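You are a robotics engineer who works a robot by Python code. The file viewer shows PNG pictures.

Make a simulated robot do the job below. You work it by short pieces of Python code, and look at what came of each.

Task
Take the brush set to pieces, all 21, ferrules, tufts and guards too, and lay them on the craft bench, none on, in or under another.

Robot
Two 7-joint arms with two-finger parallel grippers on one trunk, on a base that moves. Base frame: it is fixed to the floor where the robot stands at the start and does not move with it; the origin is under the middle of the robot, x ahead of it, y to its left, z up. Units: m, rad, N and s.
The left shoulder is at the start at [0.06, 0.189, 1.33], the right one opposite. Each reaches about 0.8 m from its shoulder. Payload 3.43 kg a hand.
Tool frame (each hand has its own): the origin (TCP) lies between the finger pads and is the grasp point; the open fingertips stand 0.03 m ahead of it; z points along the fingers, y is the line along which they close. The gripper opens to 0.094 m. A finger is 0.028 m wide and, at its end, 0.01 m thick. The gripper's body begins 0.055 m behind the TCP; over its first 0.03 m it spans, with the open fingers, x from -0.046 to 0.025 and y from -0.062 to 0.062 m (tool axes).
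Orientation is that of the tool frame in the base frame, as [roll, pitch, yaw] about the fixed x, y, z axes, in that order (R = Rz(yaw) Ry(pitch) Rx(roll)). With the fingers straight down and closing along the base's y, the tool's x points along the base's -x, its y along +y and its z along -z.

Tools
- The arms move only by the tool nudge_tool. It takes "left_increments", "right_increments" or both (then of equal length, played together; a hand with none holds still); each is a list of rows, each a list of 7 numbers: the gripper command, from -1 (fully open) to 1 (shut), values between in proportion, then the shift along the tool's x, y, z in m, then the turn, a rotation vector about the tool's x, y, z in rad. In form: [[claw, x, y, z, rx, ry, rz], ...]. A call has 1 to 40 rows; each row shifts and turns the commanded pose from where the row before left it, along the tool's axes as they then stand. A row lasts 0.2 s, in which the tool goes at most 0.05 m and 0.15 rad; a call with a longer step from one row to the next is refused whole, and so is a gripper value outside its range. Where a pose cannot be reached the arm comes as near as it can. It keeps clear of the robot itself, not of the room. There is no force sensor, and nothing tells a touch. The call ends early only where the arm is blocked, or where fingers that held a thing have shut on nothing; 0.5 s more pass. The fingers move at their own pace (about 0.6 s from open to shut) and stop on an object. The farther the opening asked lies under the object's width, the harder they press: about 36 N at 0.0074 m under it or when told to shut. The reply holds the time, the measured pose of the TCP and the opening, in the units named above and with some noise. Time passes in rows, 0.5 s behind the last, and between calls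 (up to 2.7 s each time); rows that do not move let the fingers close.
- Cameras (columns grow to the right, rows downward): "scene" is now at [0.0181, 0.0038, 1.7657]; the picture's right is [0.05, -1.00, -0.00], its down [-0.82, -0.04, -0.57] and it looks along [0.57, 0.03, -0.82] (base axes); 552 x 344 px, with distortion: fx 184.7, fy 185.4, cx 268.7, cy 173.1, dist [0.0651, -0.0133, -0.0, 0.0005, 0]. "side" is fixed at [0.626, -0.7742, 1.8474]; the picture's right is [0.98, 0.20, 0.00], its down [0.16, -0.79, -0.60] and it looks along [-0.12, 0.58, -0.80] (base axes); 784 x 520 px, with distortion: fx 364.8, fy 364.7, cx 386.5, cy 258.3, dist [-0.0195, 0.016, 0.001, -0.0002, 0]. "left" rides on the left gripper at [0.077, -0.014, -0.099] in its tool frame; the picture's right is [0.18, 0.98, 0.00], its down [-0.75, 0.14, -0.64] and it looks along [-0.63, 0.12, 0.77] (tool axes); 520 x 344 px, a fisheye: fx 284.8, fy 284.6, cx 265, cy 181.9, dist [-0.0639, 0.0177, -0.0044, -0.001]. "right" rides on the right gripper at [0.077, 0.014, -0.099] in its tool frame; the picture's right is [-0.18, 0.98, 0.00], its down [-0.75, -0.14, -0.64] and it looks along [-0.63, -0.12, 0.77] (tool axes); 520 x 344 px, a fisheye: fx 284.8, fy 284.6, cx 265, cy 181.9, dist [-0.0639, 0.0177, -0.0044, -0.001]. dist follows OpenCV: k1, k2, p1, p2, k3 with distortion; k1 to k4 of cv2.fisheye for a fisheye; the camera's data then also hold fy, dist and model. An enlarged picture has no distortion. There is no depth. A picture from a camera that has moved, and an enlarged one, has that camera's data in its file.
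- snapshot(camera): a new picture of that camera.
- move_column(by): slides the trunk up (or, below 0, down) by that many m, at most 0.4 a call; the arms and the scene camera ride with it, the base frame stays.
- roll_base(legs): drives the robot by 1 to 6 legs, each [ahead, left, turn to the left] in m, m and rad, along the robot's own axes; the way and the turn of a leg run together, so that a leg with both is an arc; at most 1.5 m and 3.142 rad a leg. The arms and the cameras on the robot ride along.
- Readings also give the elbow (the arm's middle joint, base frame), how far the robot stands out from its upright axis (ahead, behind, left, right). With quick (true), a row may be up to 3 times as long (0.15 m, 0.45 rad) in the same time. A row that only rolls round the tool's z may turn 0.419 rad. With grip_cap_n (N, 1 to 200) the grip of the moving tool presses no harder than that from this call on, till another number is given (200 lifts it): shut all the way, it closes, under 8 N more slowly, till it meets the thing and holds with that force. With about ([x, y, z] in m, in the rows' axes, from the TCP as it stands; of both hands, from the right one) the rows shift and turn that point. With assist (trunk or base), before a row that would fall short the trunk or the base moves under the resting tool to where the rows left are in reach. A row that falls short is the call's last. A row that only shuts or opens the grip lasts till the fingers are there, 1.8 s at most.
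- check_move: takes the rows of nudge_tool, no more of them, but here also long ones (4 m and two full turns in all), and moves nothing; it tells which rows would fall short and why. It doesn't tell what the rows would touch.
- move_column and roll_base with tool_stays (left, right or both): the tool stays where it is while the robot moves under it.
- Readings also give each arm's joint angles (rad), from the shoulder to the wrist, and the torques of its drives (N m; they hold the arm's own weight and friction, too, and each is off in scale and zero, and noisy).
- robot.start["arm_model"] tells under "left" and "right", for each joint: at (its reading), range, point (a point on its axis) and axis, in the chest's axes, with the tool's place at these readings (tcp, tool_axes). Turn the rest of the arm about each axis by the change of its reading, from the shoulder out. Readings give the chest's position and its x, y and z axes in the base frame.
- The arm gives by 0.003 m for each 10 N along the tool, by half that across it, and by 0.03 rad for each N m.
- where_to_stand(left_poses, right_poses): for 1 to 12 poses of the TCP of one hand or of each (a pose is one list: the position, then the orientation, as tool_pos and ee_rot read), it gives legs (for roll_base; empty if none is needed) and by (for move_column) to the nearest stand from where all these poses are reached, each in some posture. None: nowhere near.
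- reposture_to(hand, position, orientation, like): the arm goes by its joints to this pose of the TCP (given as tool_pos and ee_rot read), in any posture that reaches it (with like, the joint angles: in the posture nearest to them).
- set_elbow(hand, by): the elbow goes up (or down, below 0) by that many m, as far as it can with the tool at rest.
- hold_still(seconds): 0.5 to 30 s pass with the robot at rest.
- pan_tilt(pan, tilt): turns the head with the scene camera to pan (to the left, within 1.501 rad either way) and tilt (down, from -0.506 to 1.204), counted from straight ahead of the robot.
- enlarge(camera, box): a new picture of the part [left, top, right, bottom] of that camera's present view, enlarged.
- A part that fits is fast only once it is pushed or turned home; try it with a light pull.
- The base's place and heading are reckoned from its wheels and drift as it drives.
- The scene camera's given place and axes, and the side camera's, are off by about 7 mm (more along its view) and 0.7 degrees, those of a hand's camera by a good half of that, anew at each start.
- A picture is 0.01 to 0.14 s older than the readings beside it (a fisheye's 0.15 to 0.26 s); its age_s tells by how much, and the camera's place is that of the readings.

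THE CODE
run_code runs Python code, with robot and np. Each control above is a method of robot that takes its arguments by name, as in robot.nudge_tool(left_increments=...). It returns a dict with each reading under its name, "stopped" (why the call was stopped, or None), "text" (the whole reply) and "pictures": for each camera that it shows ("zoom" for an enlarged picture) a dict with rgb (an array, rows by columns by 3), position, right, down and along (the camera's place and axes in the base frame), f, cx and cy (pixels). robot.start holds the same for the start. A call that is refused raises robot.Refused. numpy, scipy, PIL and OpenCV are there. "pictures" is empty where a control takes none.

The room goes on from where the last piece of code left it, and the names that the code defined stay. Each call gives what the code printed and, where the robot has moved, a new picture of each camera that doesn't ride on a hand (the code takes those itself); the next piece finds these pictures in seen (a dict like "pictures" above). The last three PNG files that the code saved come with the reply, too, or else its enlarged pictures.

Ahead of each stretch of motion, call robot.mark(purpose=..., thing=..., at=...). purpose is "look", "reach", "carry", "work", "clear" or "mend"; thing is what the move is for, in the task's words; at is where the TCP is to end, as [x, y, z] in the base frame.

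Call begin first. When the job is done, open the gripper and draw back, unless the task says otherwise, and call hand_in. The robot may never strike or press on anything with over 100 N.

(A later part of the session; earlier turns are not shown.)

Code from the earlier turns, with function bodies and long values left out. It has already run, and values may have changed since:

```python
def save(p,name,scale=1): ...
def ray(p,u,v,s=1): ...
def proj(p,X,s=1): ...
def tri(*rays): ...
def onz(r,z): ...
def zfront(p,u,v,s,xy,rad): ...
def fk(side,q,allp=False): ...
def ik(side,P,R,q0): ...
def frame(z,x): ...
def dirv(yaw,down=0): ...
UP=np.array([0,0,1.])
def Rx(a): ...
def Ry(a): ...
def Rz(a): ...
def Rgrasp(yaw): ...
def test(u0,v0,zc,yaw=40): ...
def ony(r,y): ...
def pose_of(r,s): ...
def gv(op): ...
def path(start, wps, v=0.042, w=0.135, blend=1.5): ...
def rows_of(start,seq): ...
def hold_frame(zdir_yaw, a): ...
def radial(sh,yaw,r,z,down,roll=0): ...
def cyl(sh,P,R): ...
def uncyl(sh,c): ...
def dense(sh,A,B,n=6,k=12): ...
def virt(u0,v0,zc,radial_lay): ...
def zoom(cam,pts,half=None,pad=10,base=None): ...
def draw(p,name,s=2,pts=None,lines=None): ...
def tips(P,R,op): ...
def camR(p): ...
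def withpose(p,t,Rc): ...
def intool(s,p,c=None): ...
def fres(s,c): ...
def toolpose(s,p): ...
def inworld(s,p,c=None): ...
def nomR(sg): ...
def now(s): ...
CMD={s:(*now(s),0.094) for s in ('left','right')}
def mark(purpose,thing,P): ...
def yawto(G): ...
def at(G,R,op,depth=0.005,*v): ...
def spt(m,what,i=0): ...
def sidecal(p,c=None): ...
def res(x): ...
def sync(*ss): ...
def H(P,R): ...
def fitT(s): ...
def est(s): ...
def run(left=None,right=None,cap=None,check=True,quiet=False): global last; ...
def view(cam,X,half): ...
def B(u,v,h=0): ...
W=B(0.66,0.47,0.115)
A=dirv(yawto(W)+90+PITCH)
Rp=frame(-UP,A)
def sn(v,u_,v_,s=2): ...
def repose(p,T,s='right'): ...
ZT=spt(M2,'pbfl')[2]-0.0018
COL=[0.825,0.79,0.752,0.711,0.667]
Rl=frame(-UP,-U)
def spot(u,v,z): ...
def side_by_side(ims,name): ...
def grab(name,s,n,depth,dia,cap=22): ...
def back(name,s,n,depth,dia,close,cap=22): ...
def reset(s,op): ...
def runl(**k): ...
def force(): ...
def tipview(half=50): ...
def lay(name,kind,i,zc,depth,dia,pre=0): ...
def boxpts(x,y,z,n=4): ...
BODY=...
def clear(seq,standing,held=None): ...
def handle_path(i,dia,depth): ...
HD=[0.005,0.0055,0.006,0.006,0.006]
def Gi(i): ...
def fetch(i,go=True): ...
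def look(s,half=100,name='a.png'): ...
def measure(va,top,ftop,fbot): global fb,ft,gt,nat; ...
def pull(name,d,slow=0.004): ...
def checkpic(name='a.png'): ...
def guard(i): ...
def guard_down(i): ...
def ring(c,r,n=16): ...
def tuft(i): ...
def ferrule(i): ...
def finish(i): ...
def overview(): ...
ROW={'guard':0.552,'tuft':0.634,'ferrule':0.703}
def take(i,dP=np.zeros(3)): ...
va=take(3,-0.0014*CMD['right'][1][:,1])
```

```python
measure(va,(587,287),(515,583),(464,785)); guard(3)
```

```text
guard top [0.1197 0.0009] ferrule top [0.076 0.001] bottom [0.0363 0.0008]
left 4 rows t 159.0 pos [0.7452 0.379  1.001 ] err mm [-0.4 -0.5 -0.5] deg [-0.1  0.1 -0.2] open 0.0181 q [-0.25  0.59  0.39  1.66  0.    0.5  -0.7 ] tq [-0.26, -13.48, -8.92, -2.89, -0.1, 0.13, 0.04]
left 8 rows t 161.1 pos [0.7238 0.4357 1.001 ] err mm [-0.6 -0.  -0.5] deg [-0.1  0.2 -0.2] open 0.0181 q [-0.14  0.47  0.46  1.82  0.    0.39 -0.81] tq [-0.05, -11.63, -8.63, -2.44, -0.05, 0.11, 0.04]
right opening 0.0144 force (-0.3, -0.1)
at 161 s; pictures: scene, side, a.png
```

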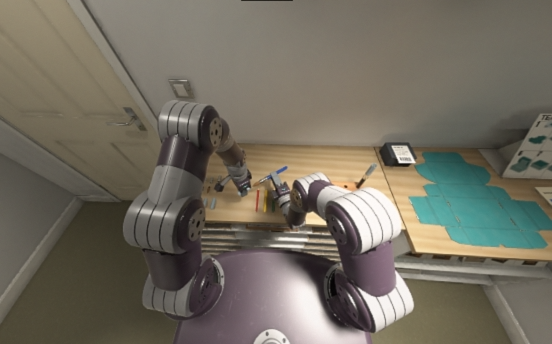

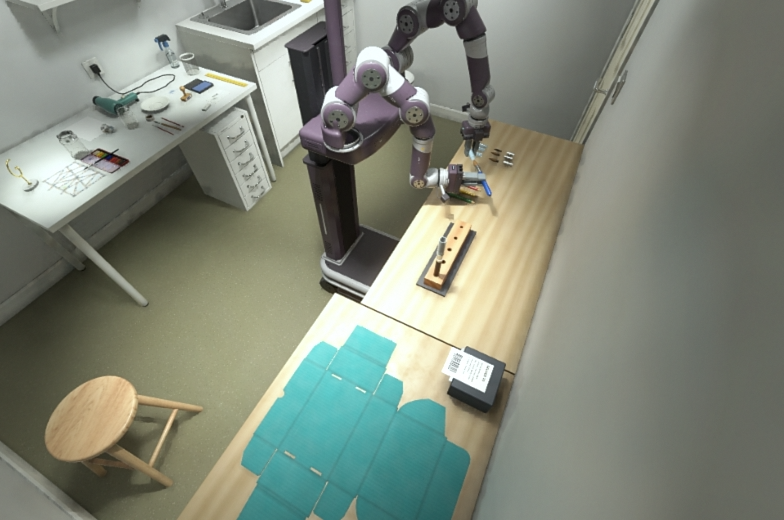

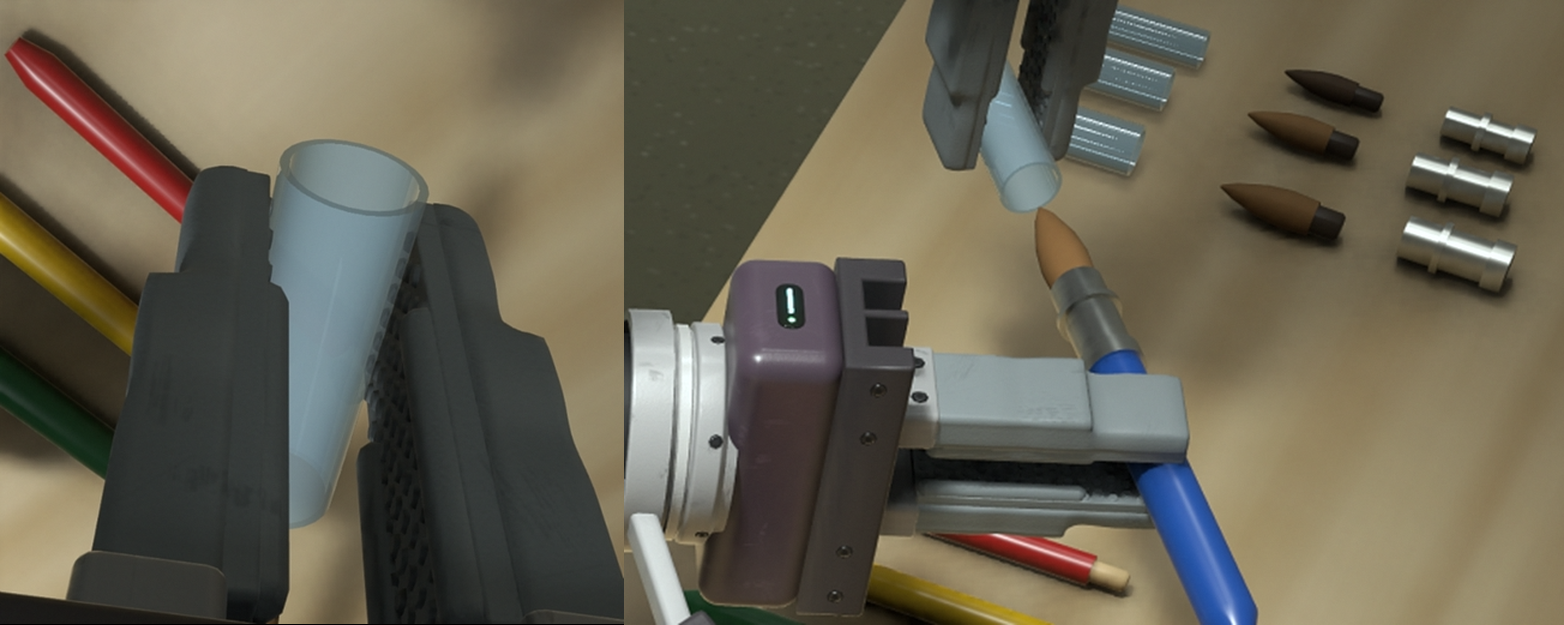

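```python
def lclear(seq,smax):
    m=9
    for p,r,o in seq:
        X=(BODY*[1,-1,1])@r.T+p-W; s=np.clip(X@A,-0.08,smax); m=min(m,np.linalg.norm(X-np.outer(s,A),axis=1).min())
    return round(m-0.01,3)
for i in (3,4):
    for kind,s,smax in (('guard',0.16+0.011*(i-3),0.122),('tuft',0.122,0.08),('ferrule',0.09,0.052)):
        L=spot(ROW[kind],COL[i],ZT+0.01); st=at(W+A*s,Rp,0,0.008); en=at(L,Rl,0,0.008)
        print(i,kind,lclear(path(st,[at(L+UP*0.035,Rl,0,0.008),en],v=0.01,w=0.03),smax),lclear(path(en,[at(L+UP*0.04,Rl,0,0.008),at(W+A*(0.135 if kind=='guard' else 0.095)+UP*0.035,Rp,0,0.008)],v=0.01,w=0.03),smax))
va=guard_down(3)
```

```text
3 guard 0.045 0.049
3 tuft 0.047 0.058
3 ferrule 0.048 0.071
4 guard 0.027 0.027
4 tuft 0.035 0.046
4 ferrule 0.042 0.062
left 12 rows t 164.7 pos [0.7398 0.5465 0.8939] err mm [-0.2 -1.1  0.1] deg [-0.4 -0.1  0. ] open 0.0181 q [ 0.18  0.73  0.58  1.69  0.03  0.15 -0.22] tq [-0.83, -12.54, -7.59, -1.33, 0.08, -0.04, 0.02]
left 11 rows t 168.0 pos [0.7476 0.3727 1.0304] err mm [-0.9 -1.3  0.1] deg [ 0.  -0.1 -0.2] open 0.0313 q [-0.26  0.53  0.37  1.66 -0.    0.58 -0.68] tq [0.14, -12.8, -9.05, -3.5, 0.07, -0.08, -0.02]
at 168 s; pictures: scene, side, b.png, a.png
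```

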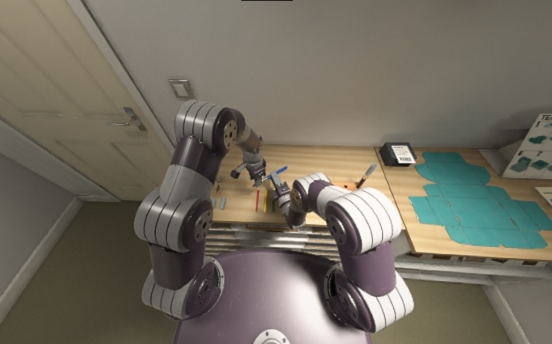

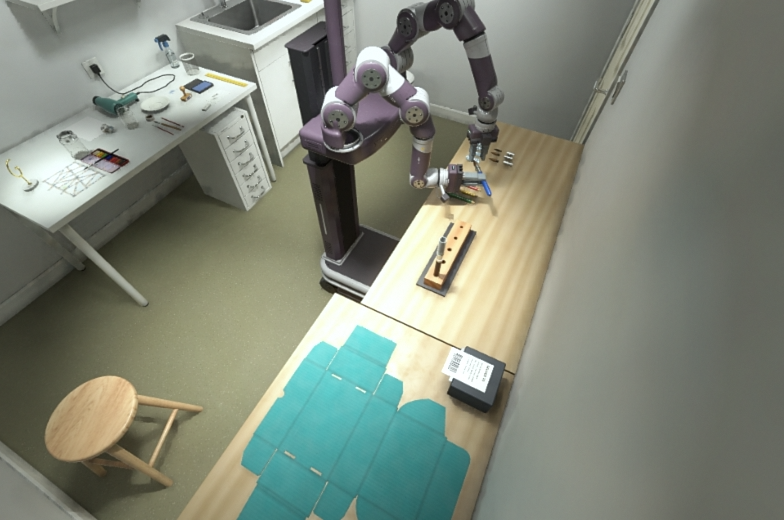

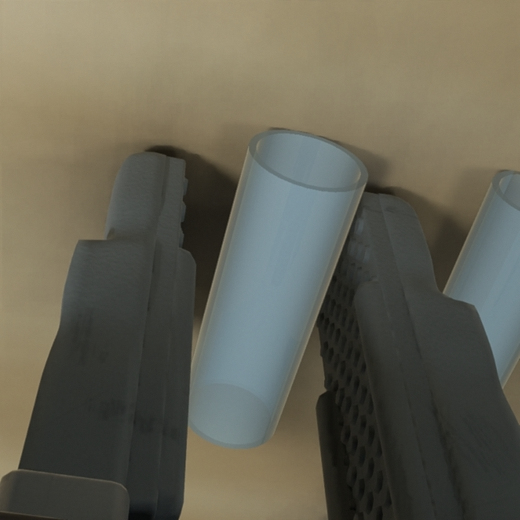

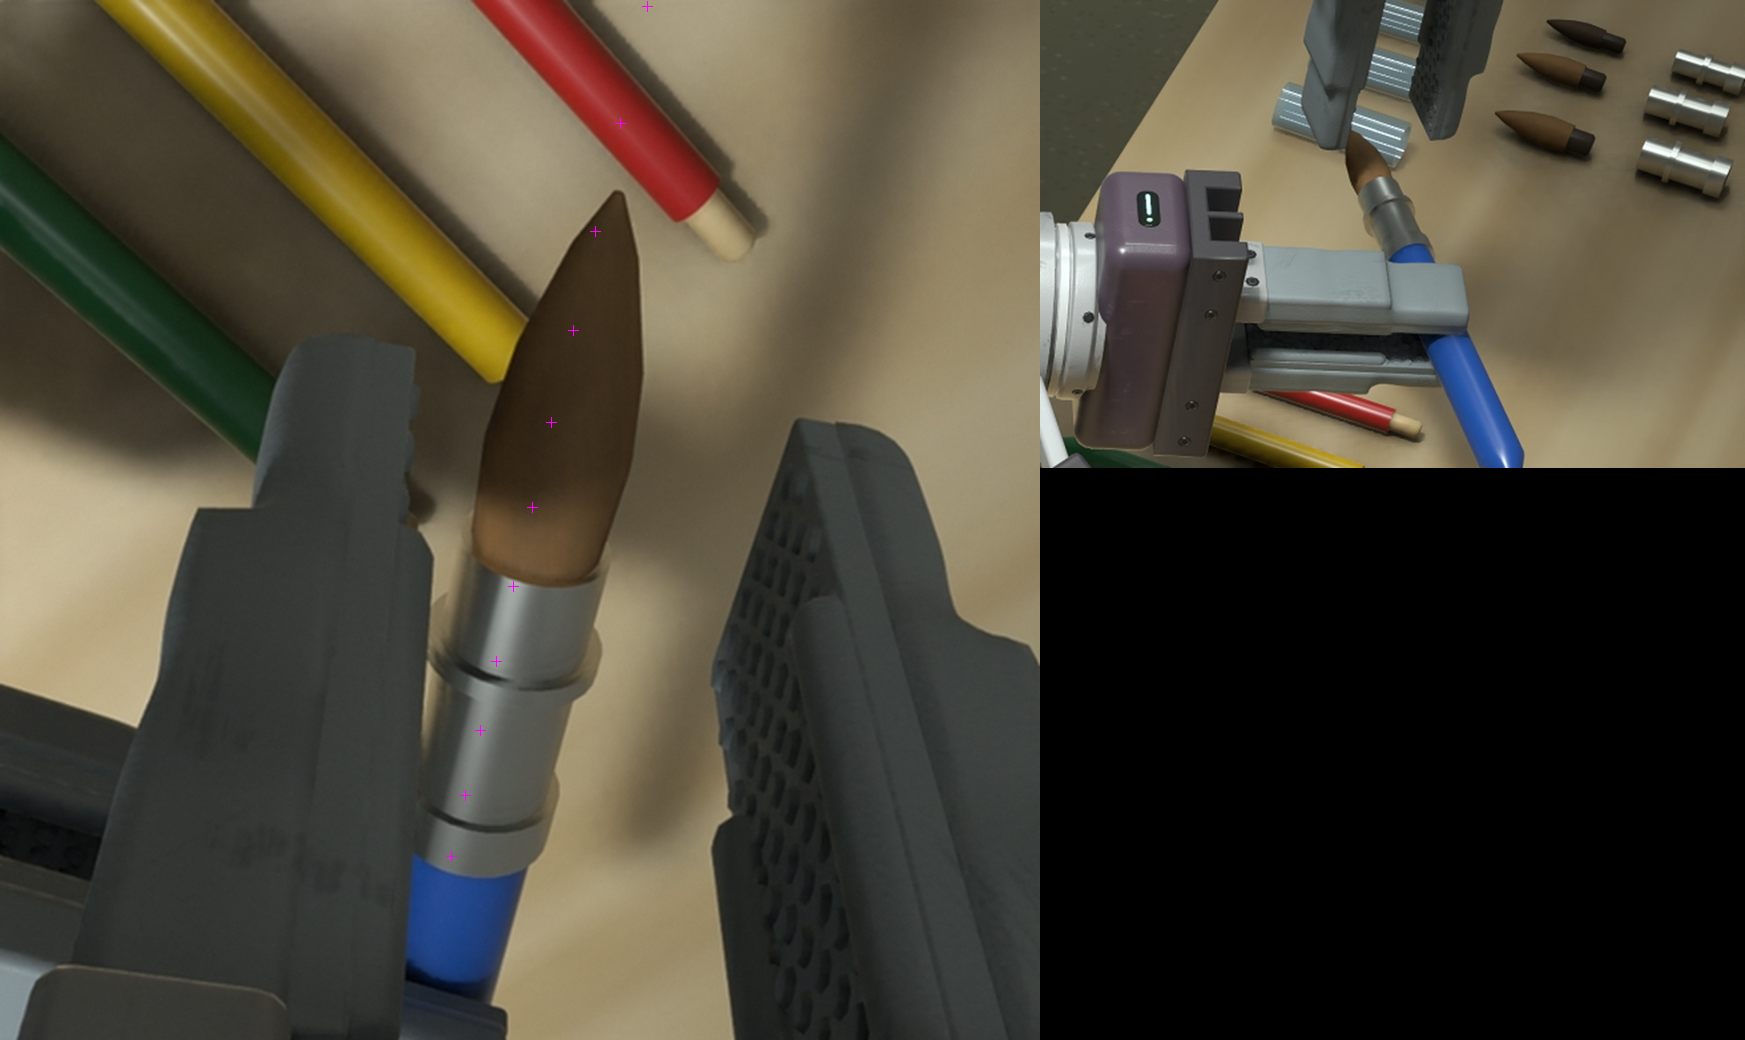

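```python
measure(va,(618,192),(537,544),(479,828)); tuft(3)
```

```text
guard top [0.114  0.0011] ferrule top [0.0758 0.0014] bottom [0.0352 0.0024]
left 4 rows t 170.1 pos [0.7486 0.3716 1.0024] err mm [ 0.3  0.1 -1.5] deg [-0.2 -0.2 -0.2] open 0.0133 q [-0.26  0.59  0.4   1.64 -0.    0.51 -0.69] tq [-0.46, -13.52, -9.31, -3.24, -0.12, -0.13, 0.04]
left 6 rows t 171.6 pos [0.7384 0.3987 1.0023] err mm [-0.4 -0.5  0. ] deg [-0.2 -0.2 -0.2] open 0.0133 q [-0.22  0.53  0.44  1.72 -0.    0.46 -0.73] tq [-0.45, -12.13, -9.01, -3.2, -0.06, 0.1, 0.06]
right opening 0.0144 force (-0.5, 0.3)
at 172 s; pictures: scene, side, a.png
```

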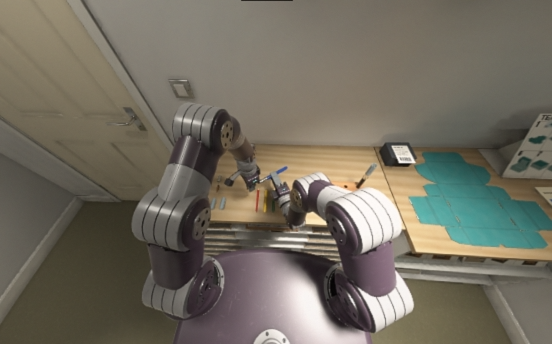

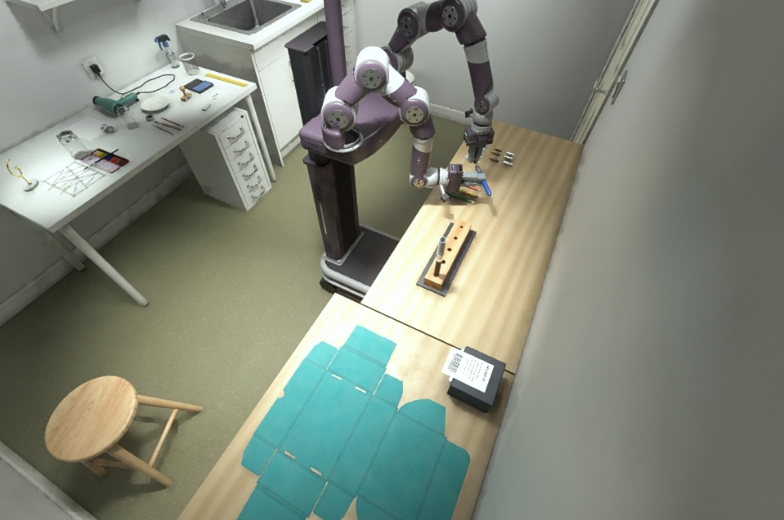

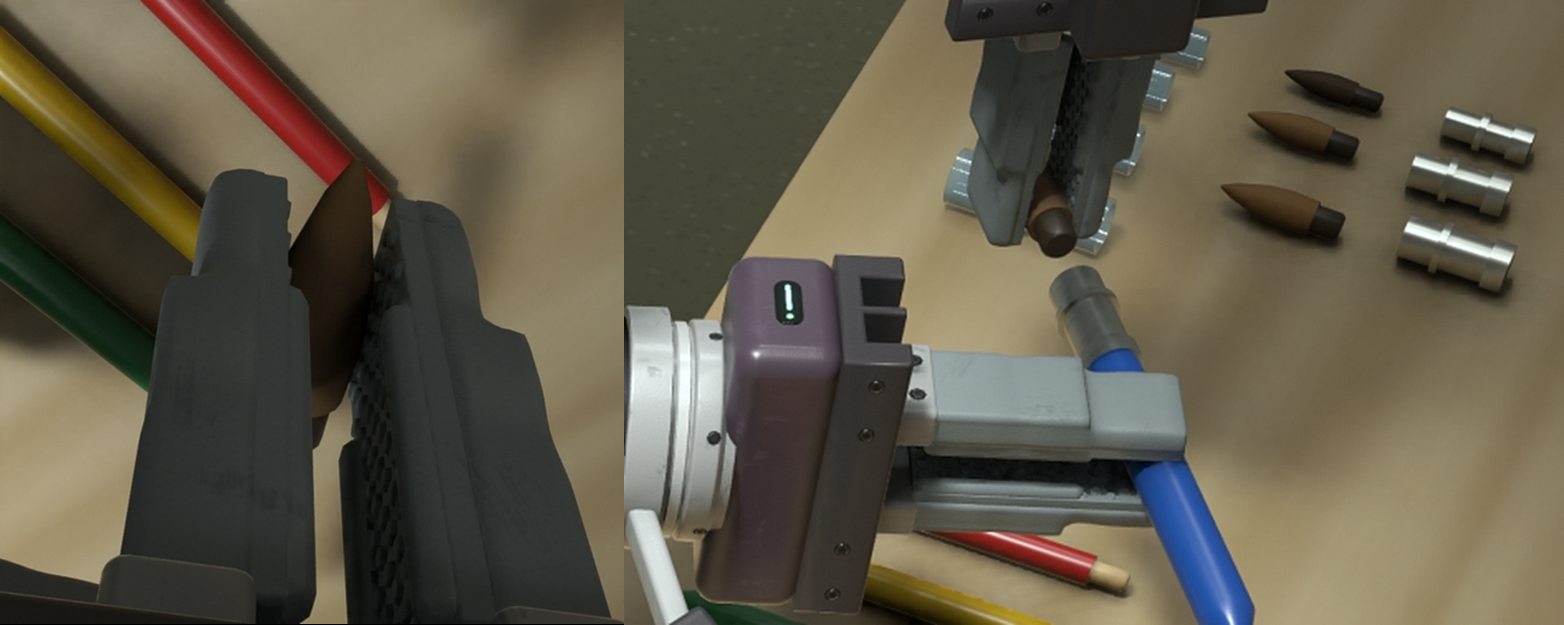

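```python
nat=lambda s:0.0013
ferrule(3)
```

```text
left 12 rows t 174.3 pos [0.8188 0.5245 0.8932] err mm [-0.7 -1.  -1. ] deg [-0.   0.1 -0.4] open 0.0133 q [ 0.14  0.91  0.44  1.4   0.    0.4  -0.16] tq [-0.12, -14.9, -8.97, -2.52, -0.05, -0.03, 0.01]
left 14 rows t 178.4 pos [0.7618 0.3355 1.0005] err mm [ 0.2 -1.9 -0.5] deg [ 0.1 -0.2 -0.4] open 0.0173 q [-0.32  0.67  0.37  1.49 -0.01  0.6  -0.62] tq [-0.32, -14.1, -9.73, -3.88, 0.06, -0.16, 0.07]
left 7 rows t 180.3 pos [0.7565 0.3494 1.0005] err mm [ 0.1 -1.6 -0. ] deg [ 0.1 -0.2 -0.3] open 0.0173 q [-0.3   0.64  0.39  1.54 -0.    0.57 -0.64] tq [-0.34, -13.34, -9.48, -3.8, -0.02, 0.09, 0.01]
right opening 0.0144 force (-0.2, 0.1)
at 180 s; pictures: scene, side, b.png, a.png
```

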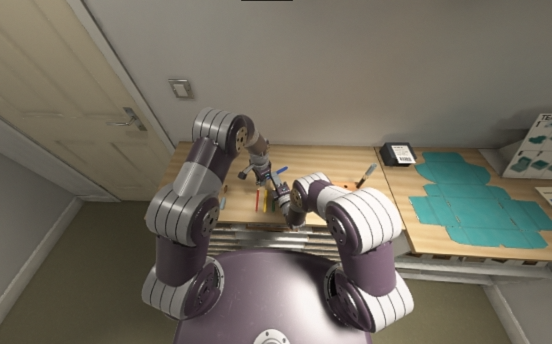

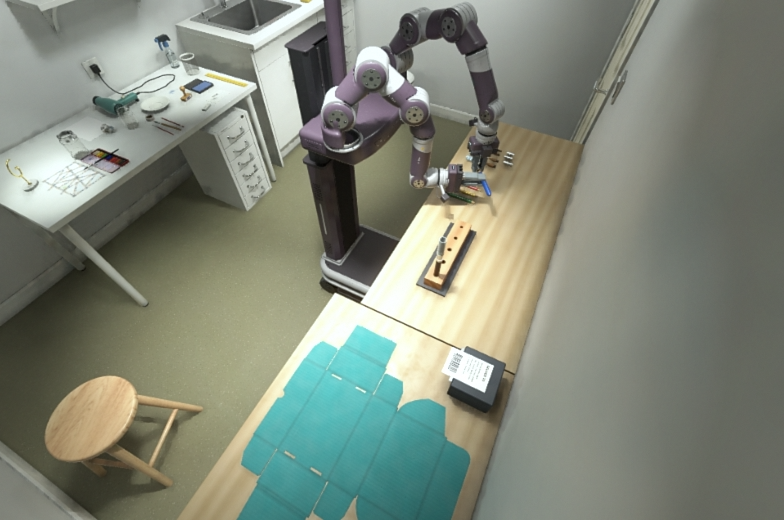

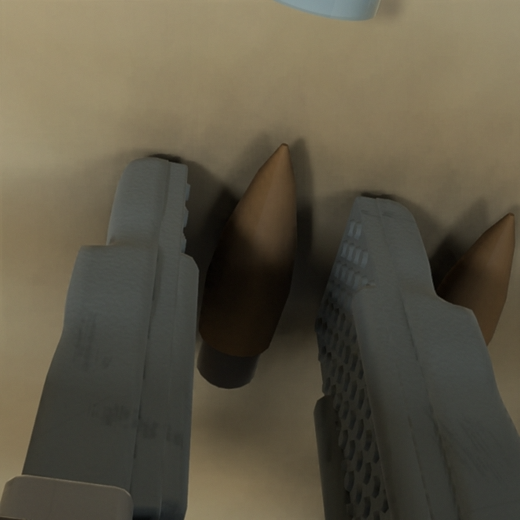

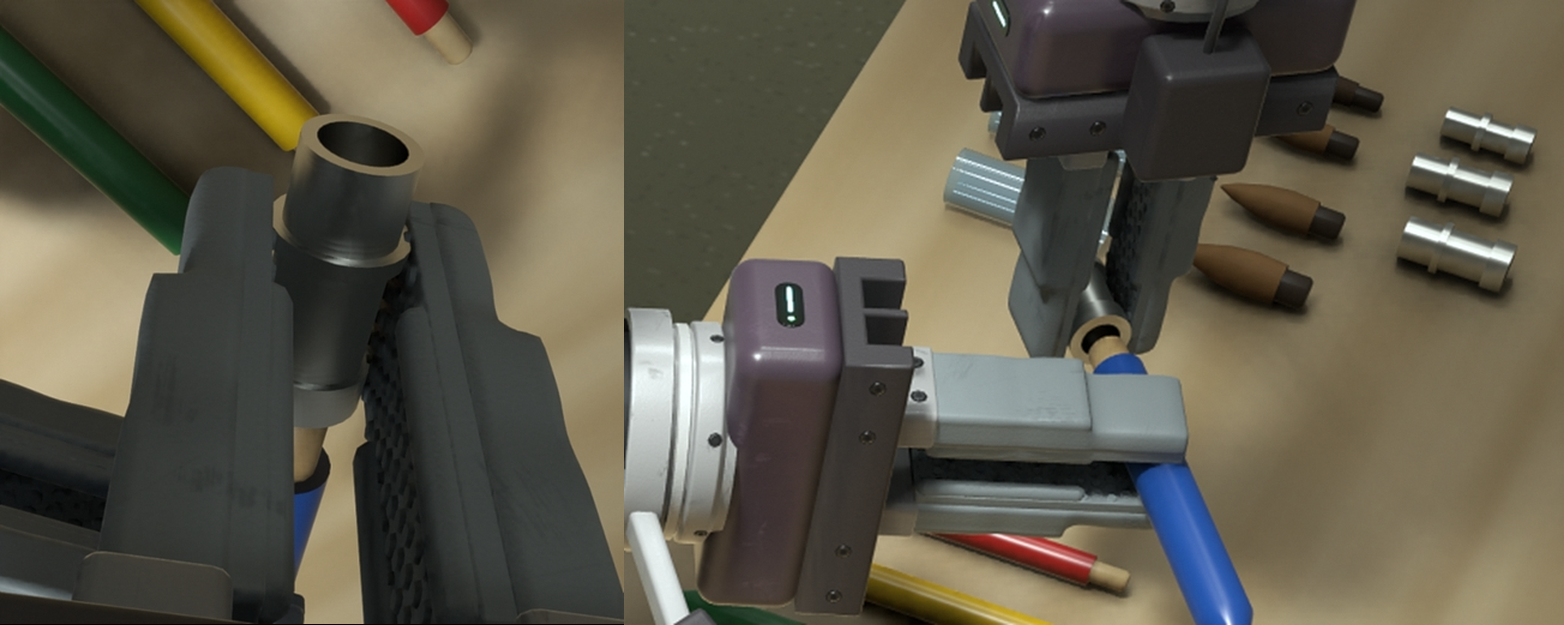

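```python
def Gi(i): return np.array([0.7308,0.1126,0.950])-dirv(90-15.45)*0.0559*i
HD[4]=0.007
finish(3); va,vb=fetch(4); overview()
```

```text
left 13 rows t 183.2 pos [0.8853 0.506  0.8936] err mm [-0.7 -0.9  0.1] deg [-0.4 -0.1  0. ] open 0.0173 q [ 0.12  1.1   0.31  1.11  0.01  0.62 -0.13] tq [-0.41, -16.92, -9.89, -3.36, 0.05, 0.02, -0.03]
{'bench': 0.04, 'block': 0.059, 'brush': 0.253} {'bench': 0.008, 'block': 0.058, 'brush': 0.253}
left 23 rows t 189.7 pos [0.7885 0.5423 1.039 ] err mm [-0.9 -0.4 -0.5] deg [-0.3 -0.2 -0.1] open 0.0284 q [ 0.18  0.44  0.47  1.66  0.    0.56 -0.55] tq [-0.33, -11.97, -9.28, -3.6, -0.01, 0.05, -0.01]
right 23 rows t 189.7 pos [0.7183 0.2525 0.8951] err mm [0.2 1.4 0.1] deg [-0.1  0.1  0.1] open 0.0145 q [-0.34  0.98  0.48  1.14  0.1   0.73  0.26] tq [-0.09, -16.42, -8.75, -2.54, 0.03, 0.32, 0.0]
19 {'bench': 0.015, 'block': 0.038, 'brush': 0.058} {'bench': 0.083, 'block': 0.066, 'brush': 0.084}
right 19 rows t 194.6 pos [ 0.654  -0.0885  0.9548] err mm [-1.2 -0.6  0.4] deg [-0.  -0.2 -0. ] open 0.0324 q [ 0.44  0.75  1.19  1.26 -0.   -1.43  0.  ] tq [-0.43, -12.69, -6.56, -1.2, 0.06, -0.97, 0.06]
at 195 s; pictures: scene, side, b.png, a.png, c.png
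```

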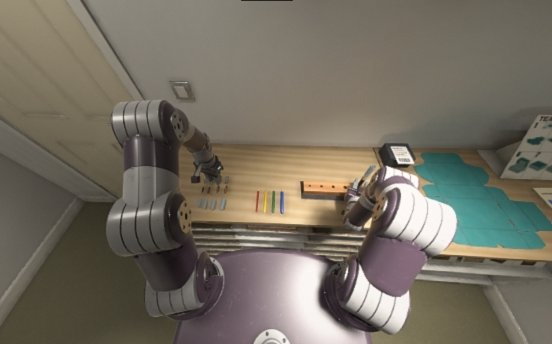

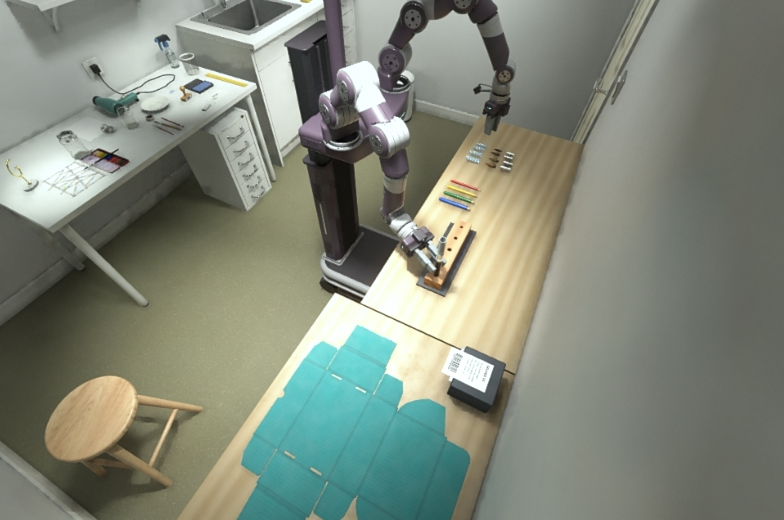

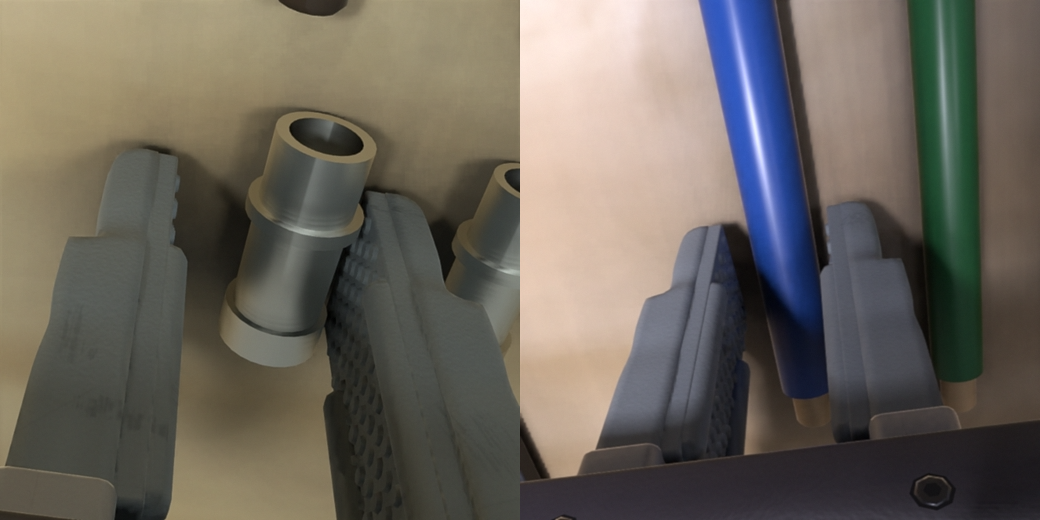

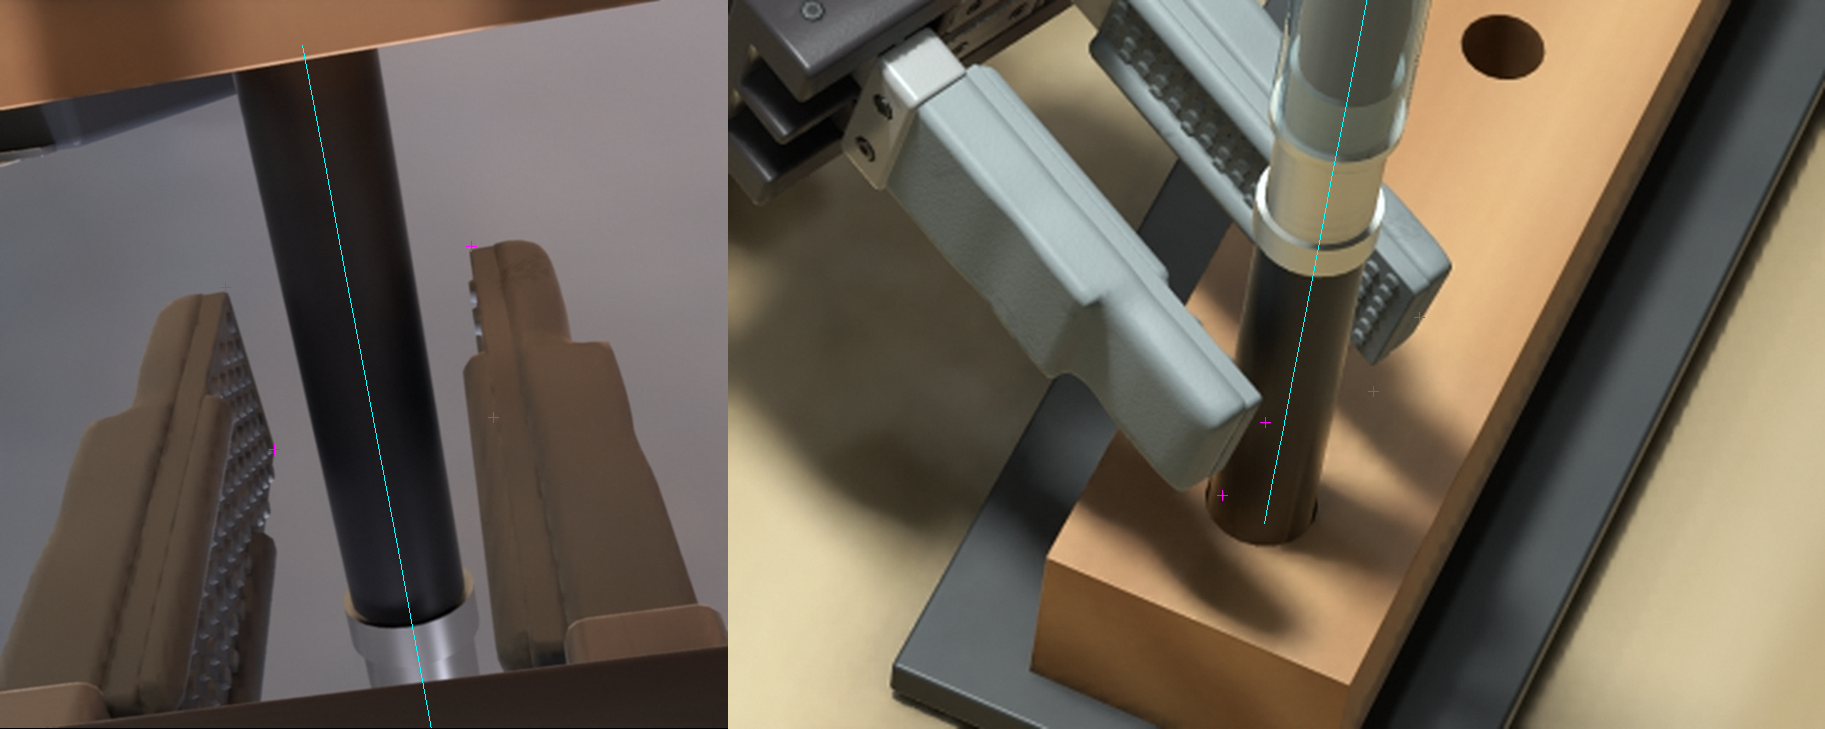

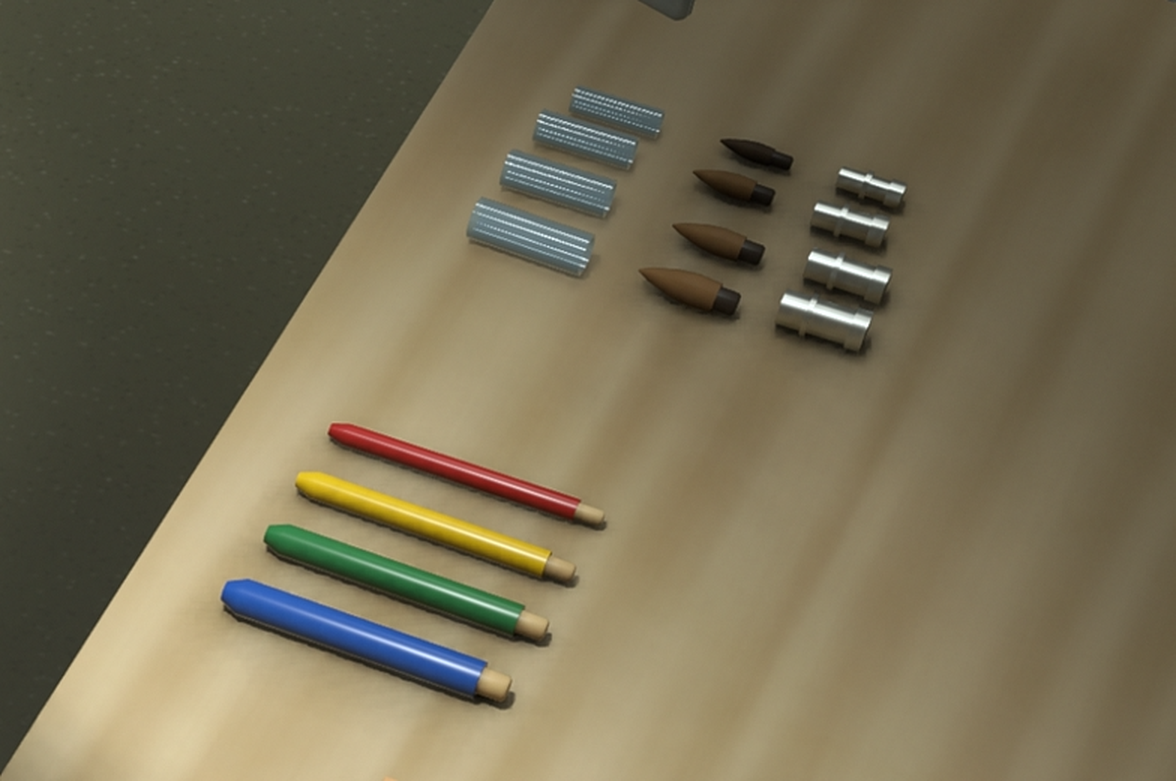

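```python
va=take(4)
```

```text
{'bench': 0.054, 'block': 0.025, 'brush': 9.0}
opening 0.0166
left 20 rows t 199.8 pos [0.74   0.3838 1.038 ] err mm [-0.6 -0.8 -0. ] deg [ 0.1 -0.1 -0.1] open 0.0383 q [-0.25  0.45  0.48  1.65 -0.    0.56 -0.7 ] tq [-0.01, -12.3, -8.85, -3.31, 0.02, -0.04, 0.0]
right 20 rows t 199.8 pos [0.7566 0.2819 0.979 ] err mm [-0.8  0.9  0.1] deg [ 0.1 -0.1  0.3] open 0.0166 q [-0.42  0.8   1.23  1.18  0.   -1.64 -1.57] tq [0.17, -12.84, -6.08, -1.28, -0.03, -1.2, 0.06]
at 200 s; pictures: scene, side, a.png
```

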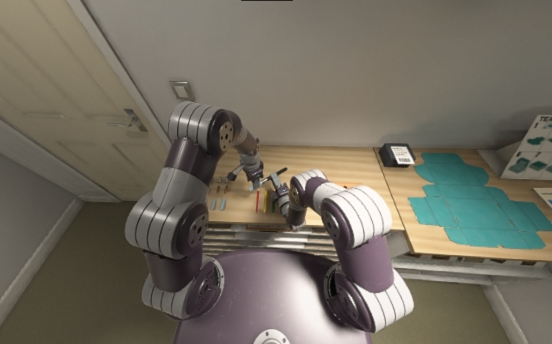

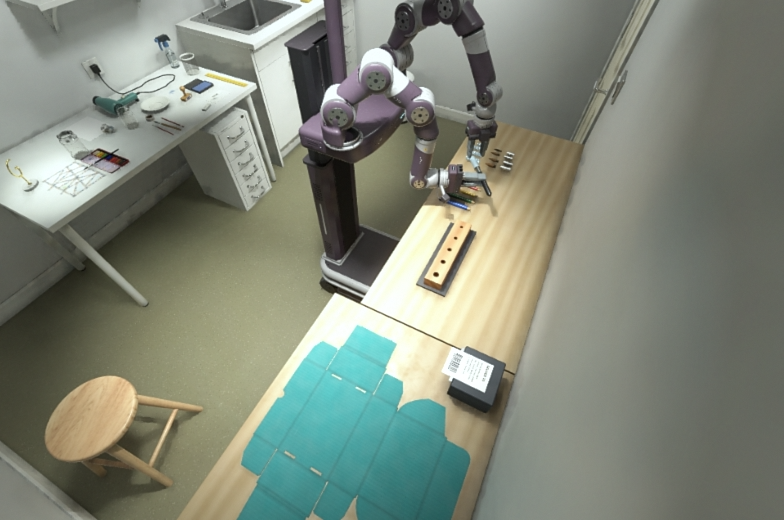

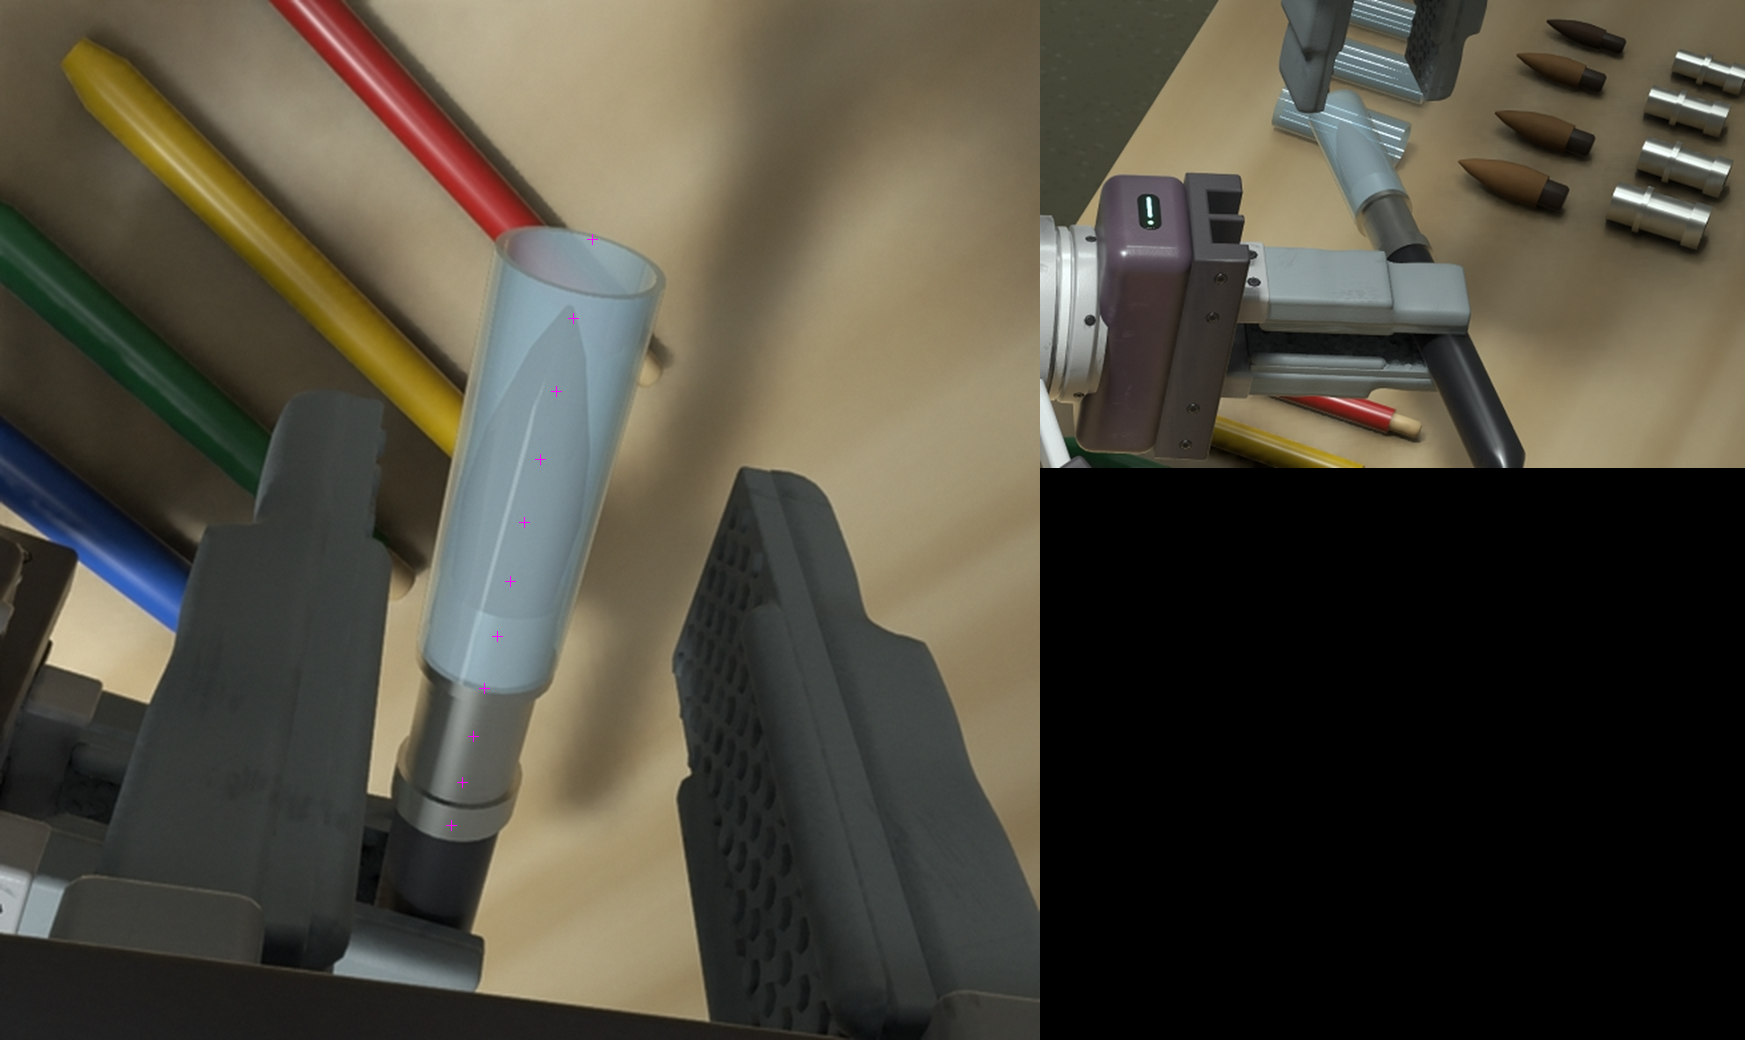

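```python
measure(va,(580,262),(505,583),(454,797)); guard(4)
```

```text
guard top [ 0.1271 -0.0009] ferrule top [ 0.0796 -0.0007] bottom [ 0.0365 -0.0008]
left 4 rows t 201.9 pos [0.7409 0.3853 1.    ] err mm [0.7 0.5 0.3] deg [ 0.1 -0.1 -0.1] open 0.02 q [-0.24  0.53  0.51  1.61 -0.    0.48 -0.7 ] tq [-0.04, -13.03, -8.9, -3.1, 0.07, -0.04, -0.08]
left 8 rows t 203.9 pos [0.718  0.4458 1.    ] err mm [ 0.1 -0.6  1. ] deg [ 0.  -0.  -0.1] open 0.02 q [-0.12  0.41  0.58  1.78  0.    0.37 -0.83] tq [-0.21, -10.77, -8.23, -2.4, -0.09, 0.06, 0.03]
right opening 0.0166 force (-0.2, 0.2)
at 204 s; pictures: scene, side, a.png
```

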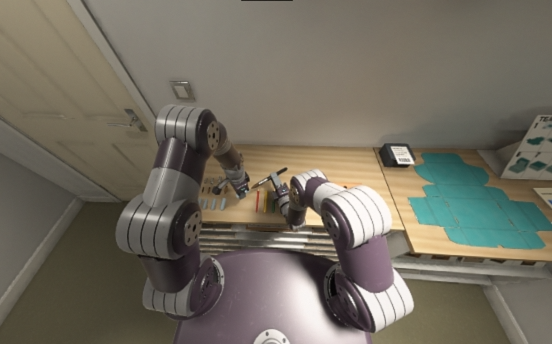

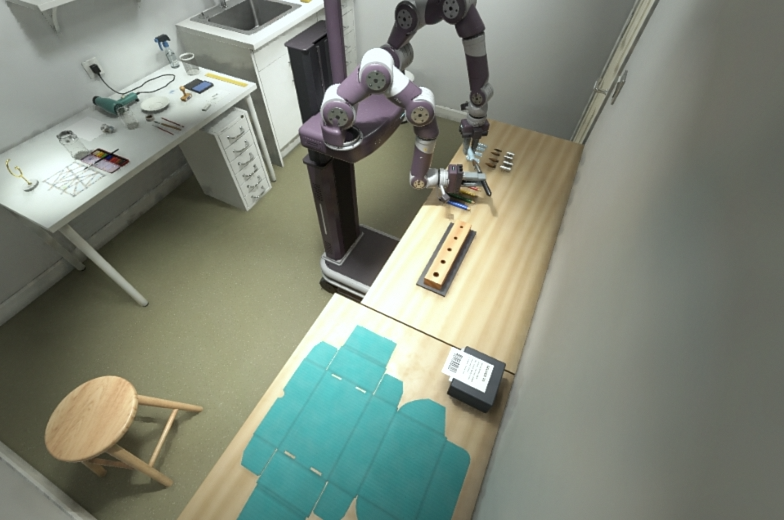

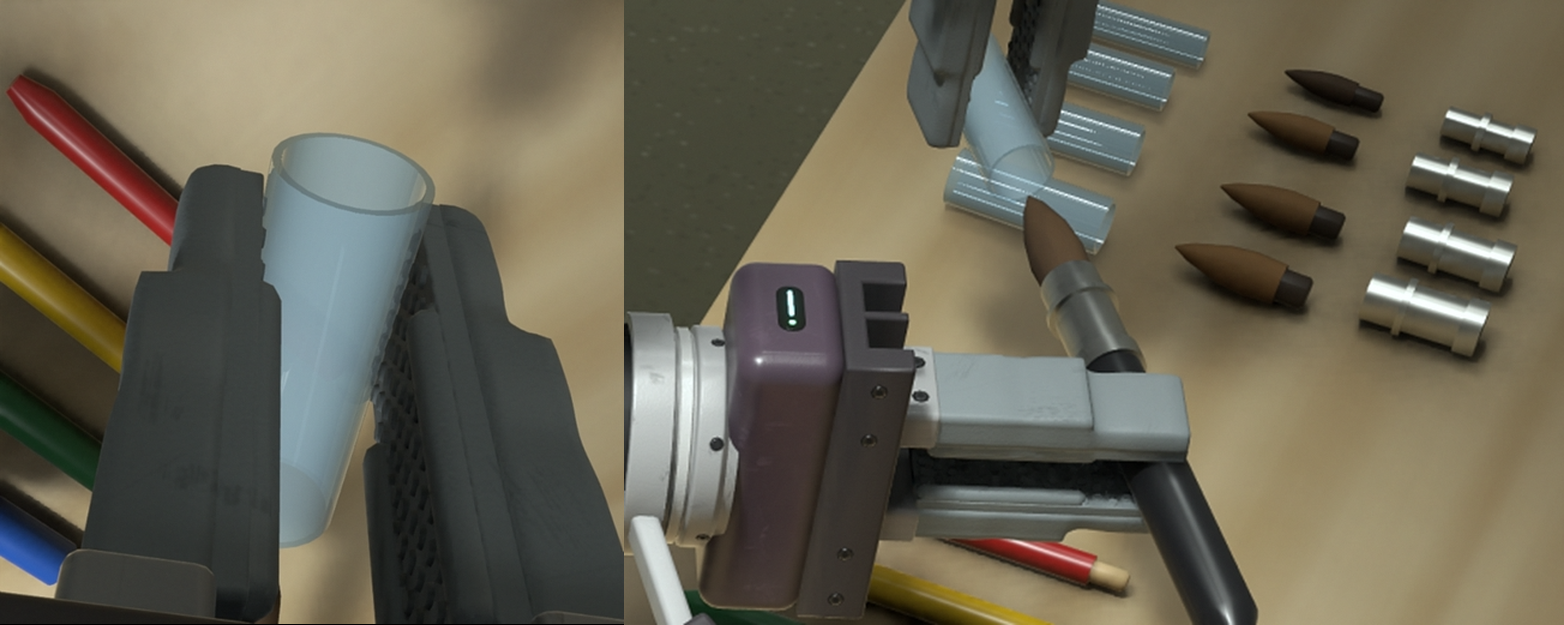

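```python
ROW={'guard':0.552,'tuft':0.638,'ferrule':0.71}; COL[4]=0.665
va=guard_down(4)
```

```text
left 12 rows t 206.6 pos [0.7275 0.5021 0.8939] err mm [-0.4 -0.6 -0.6] deg [-0.1 -0.  -0.3] open 0.02 q [ 0.04  0.69  0.69  1.62  0.    0.14 -0.06] tq [-0.16, -12.77, -7.56, -1.14, 0.07, -0.01, -0.06]
left 11 rows t 210.3 pos [0.7447 0.3755 1.0296] err mm [ 0.1 -1.5 -1.1] deg [ 0.1 -0.1  0. ] open 0.0328 q [-0.26  0.49  0.48  1.6  -0.    0.56 -0.68] tq [-0.18, -12.82, -9.14, -3.29, 0.02, -0.01, 0.0]
at 210 s; pictures: scene, side, b.png, a.png
```

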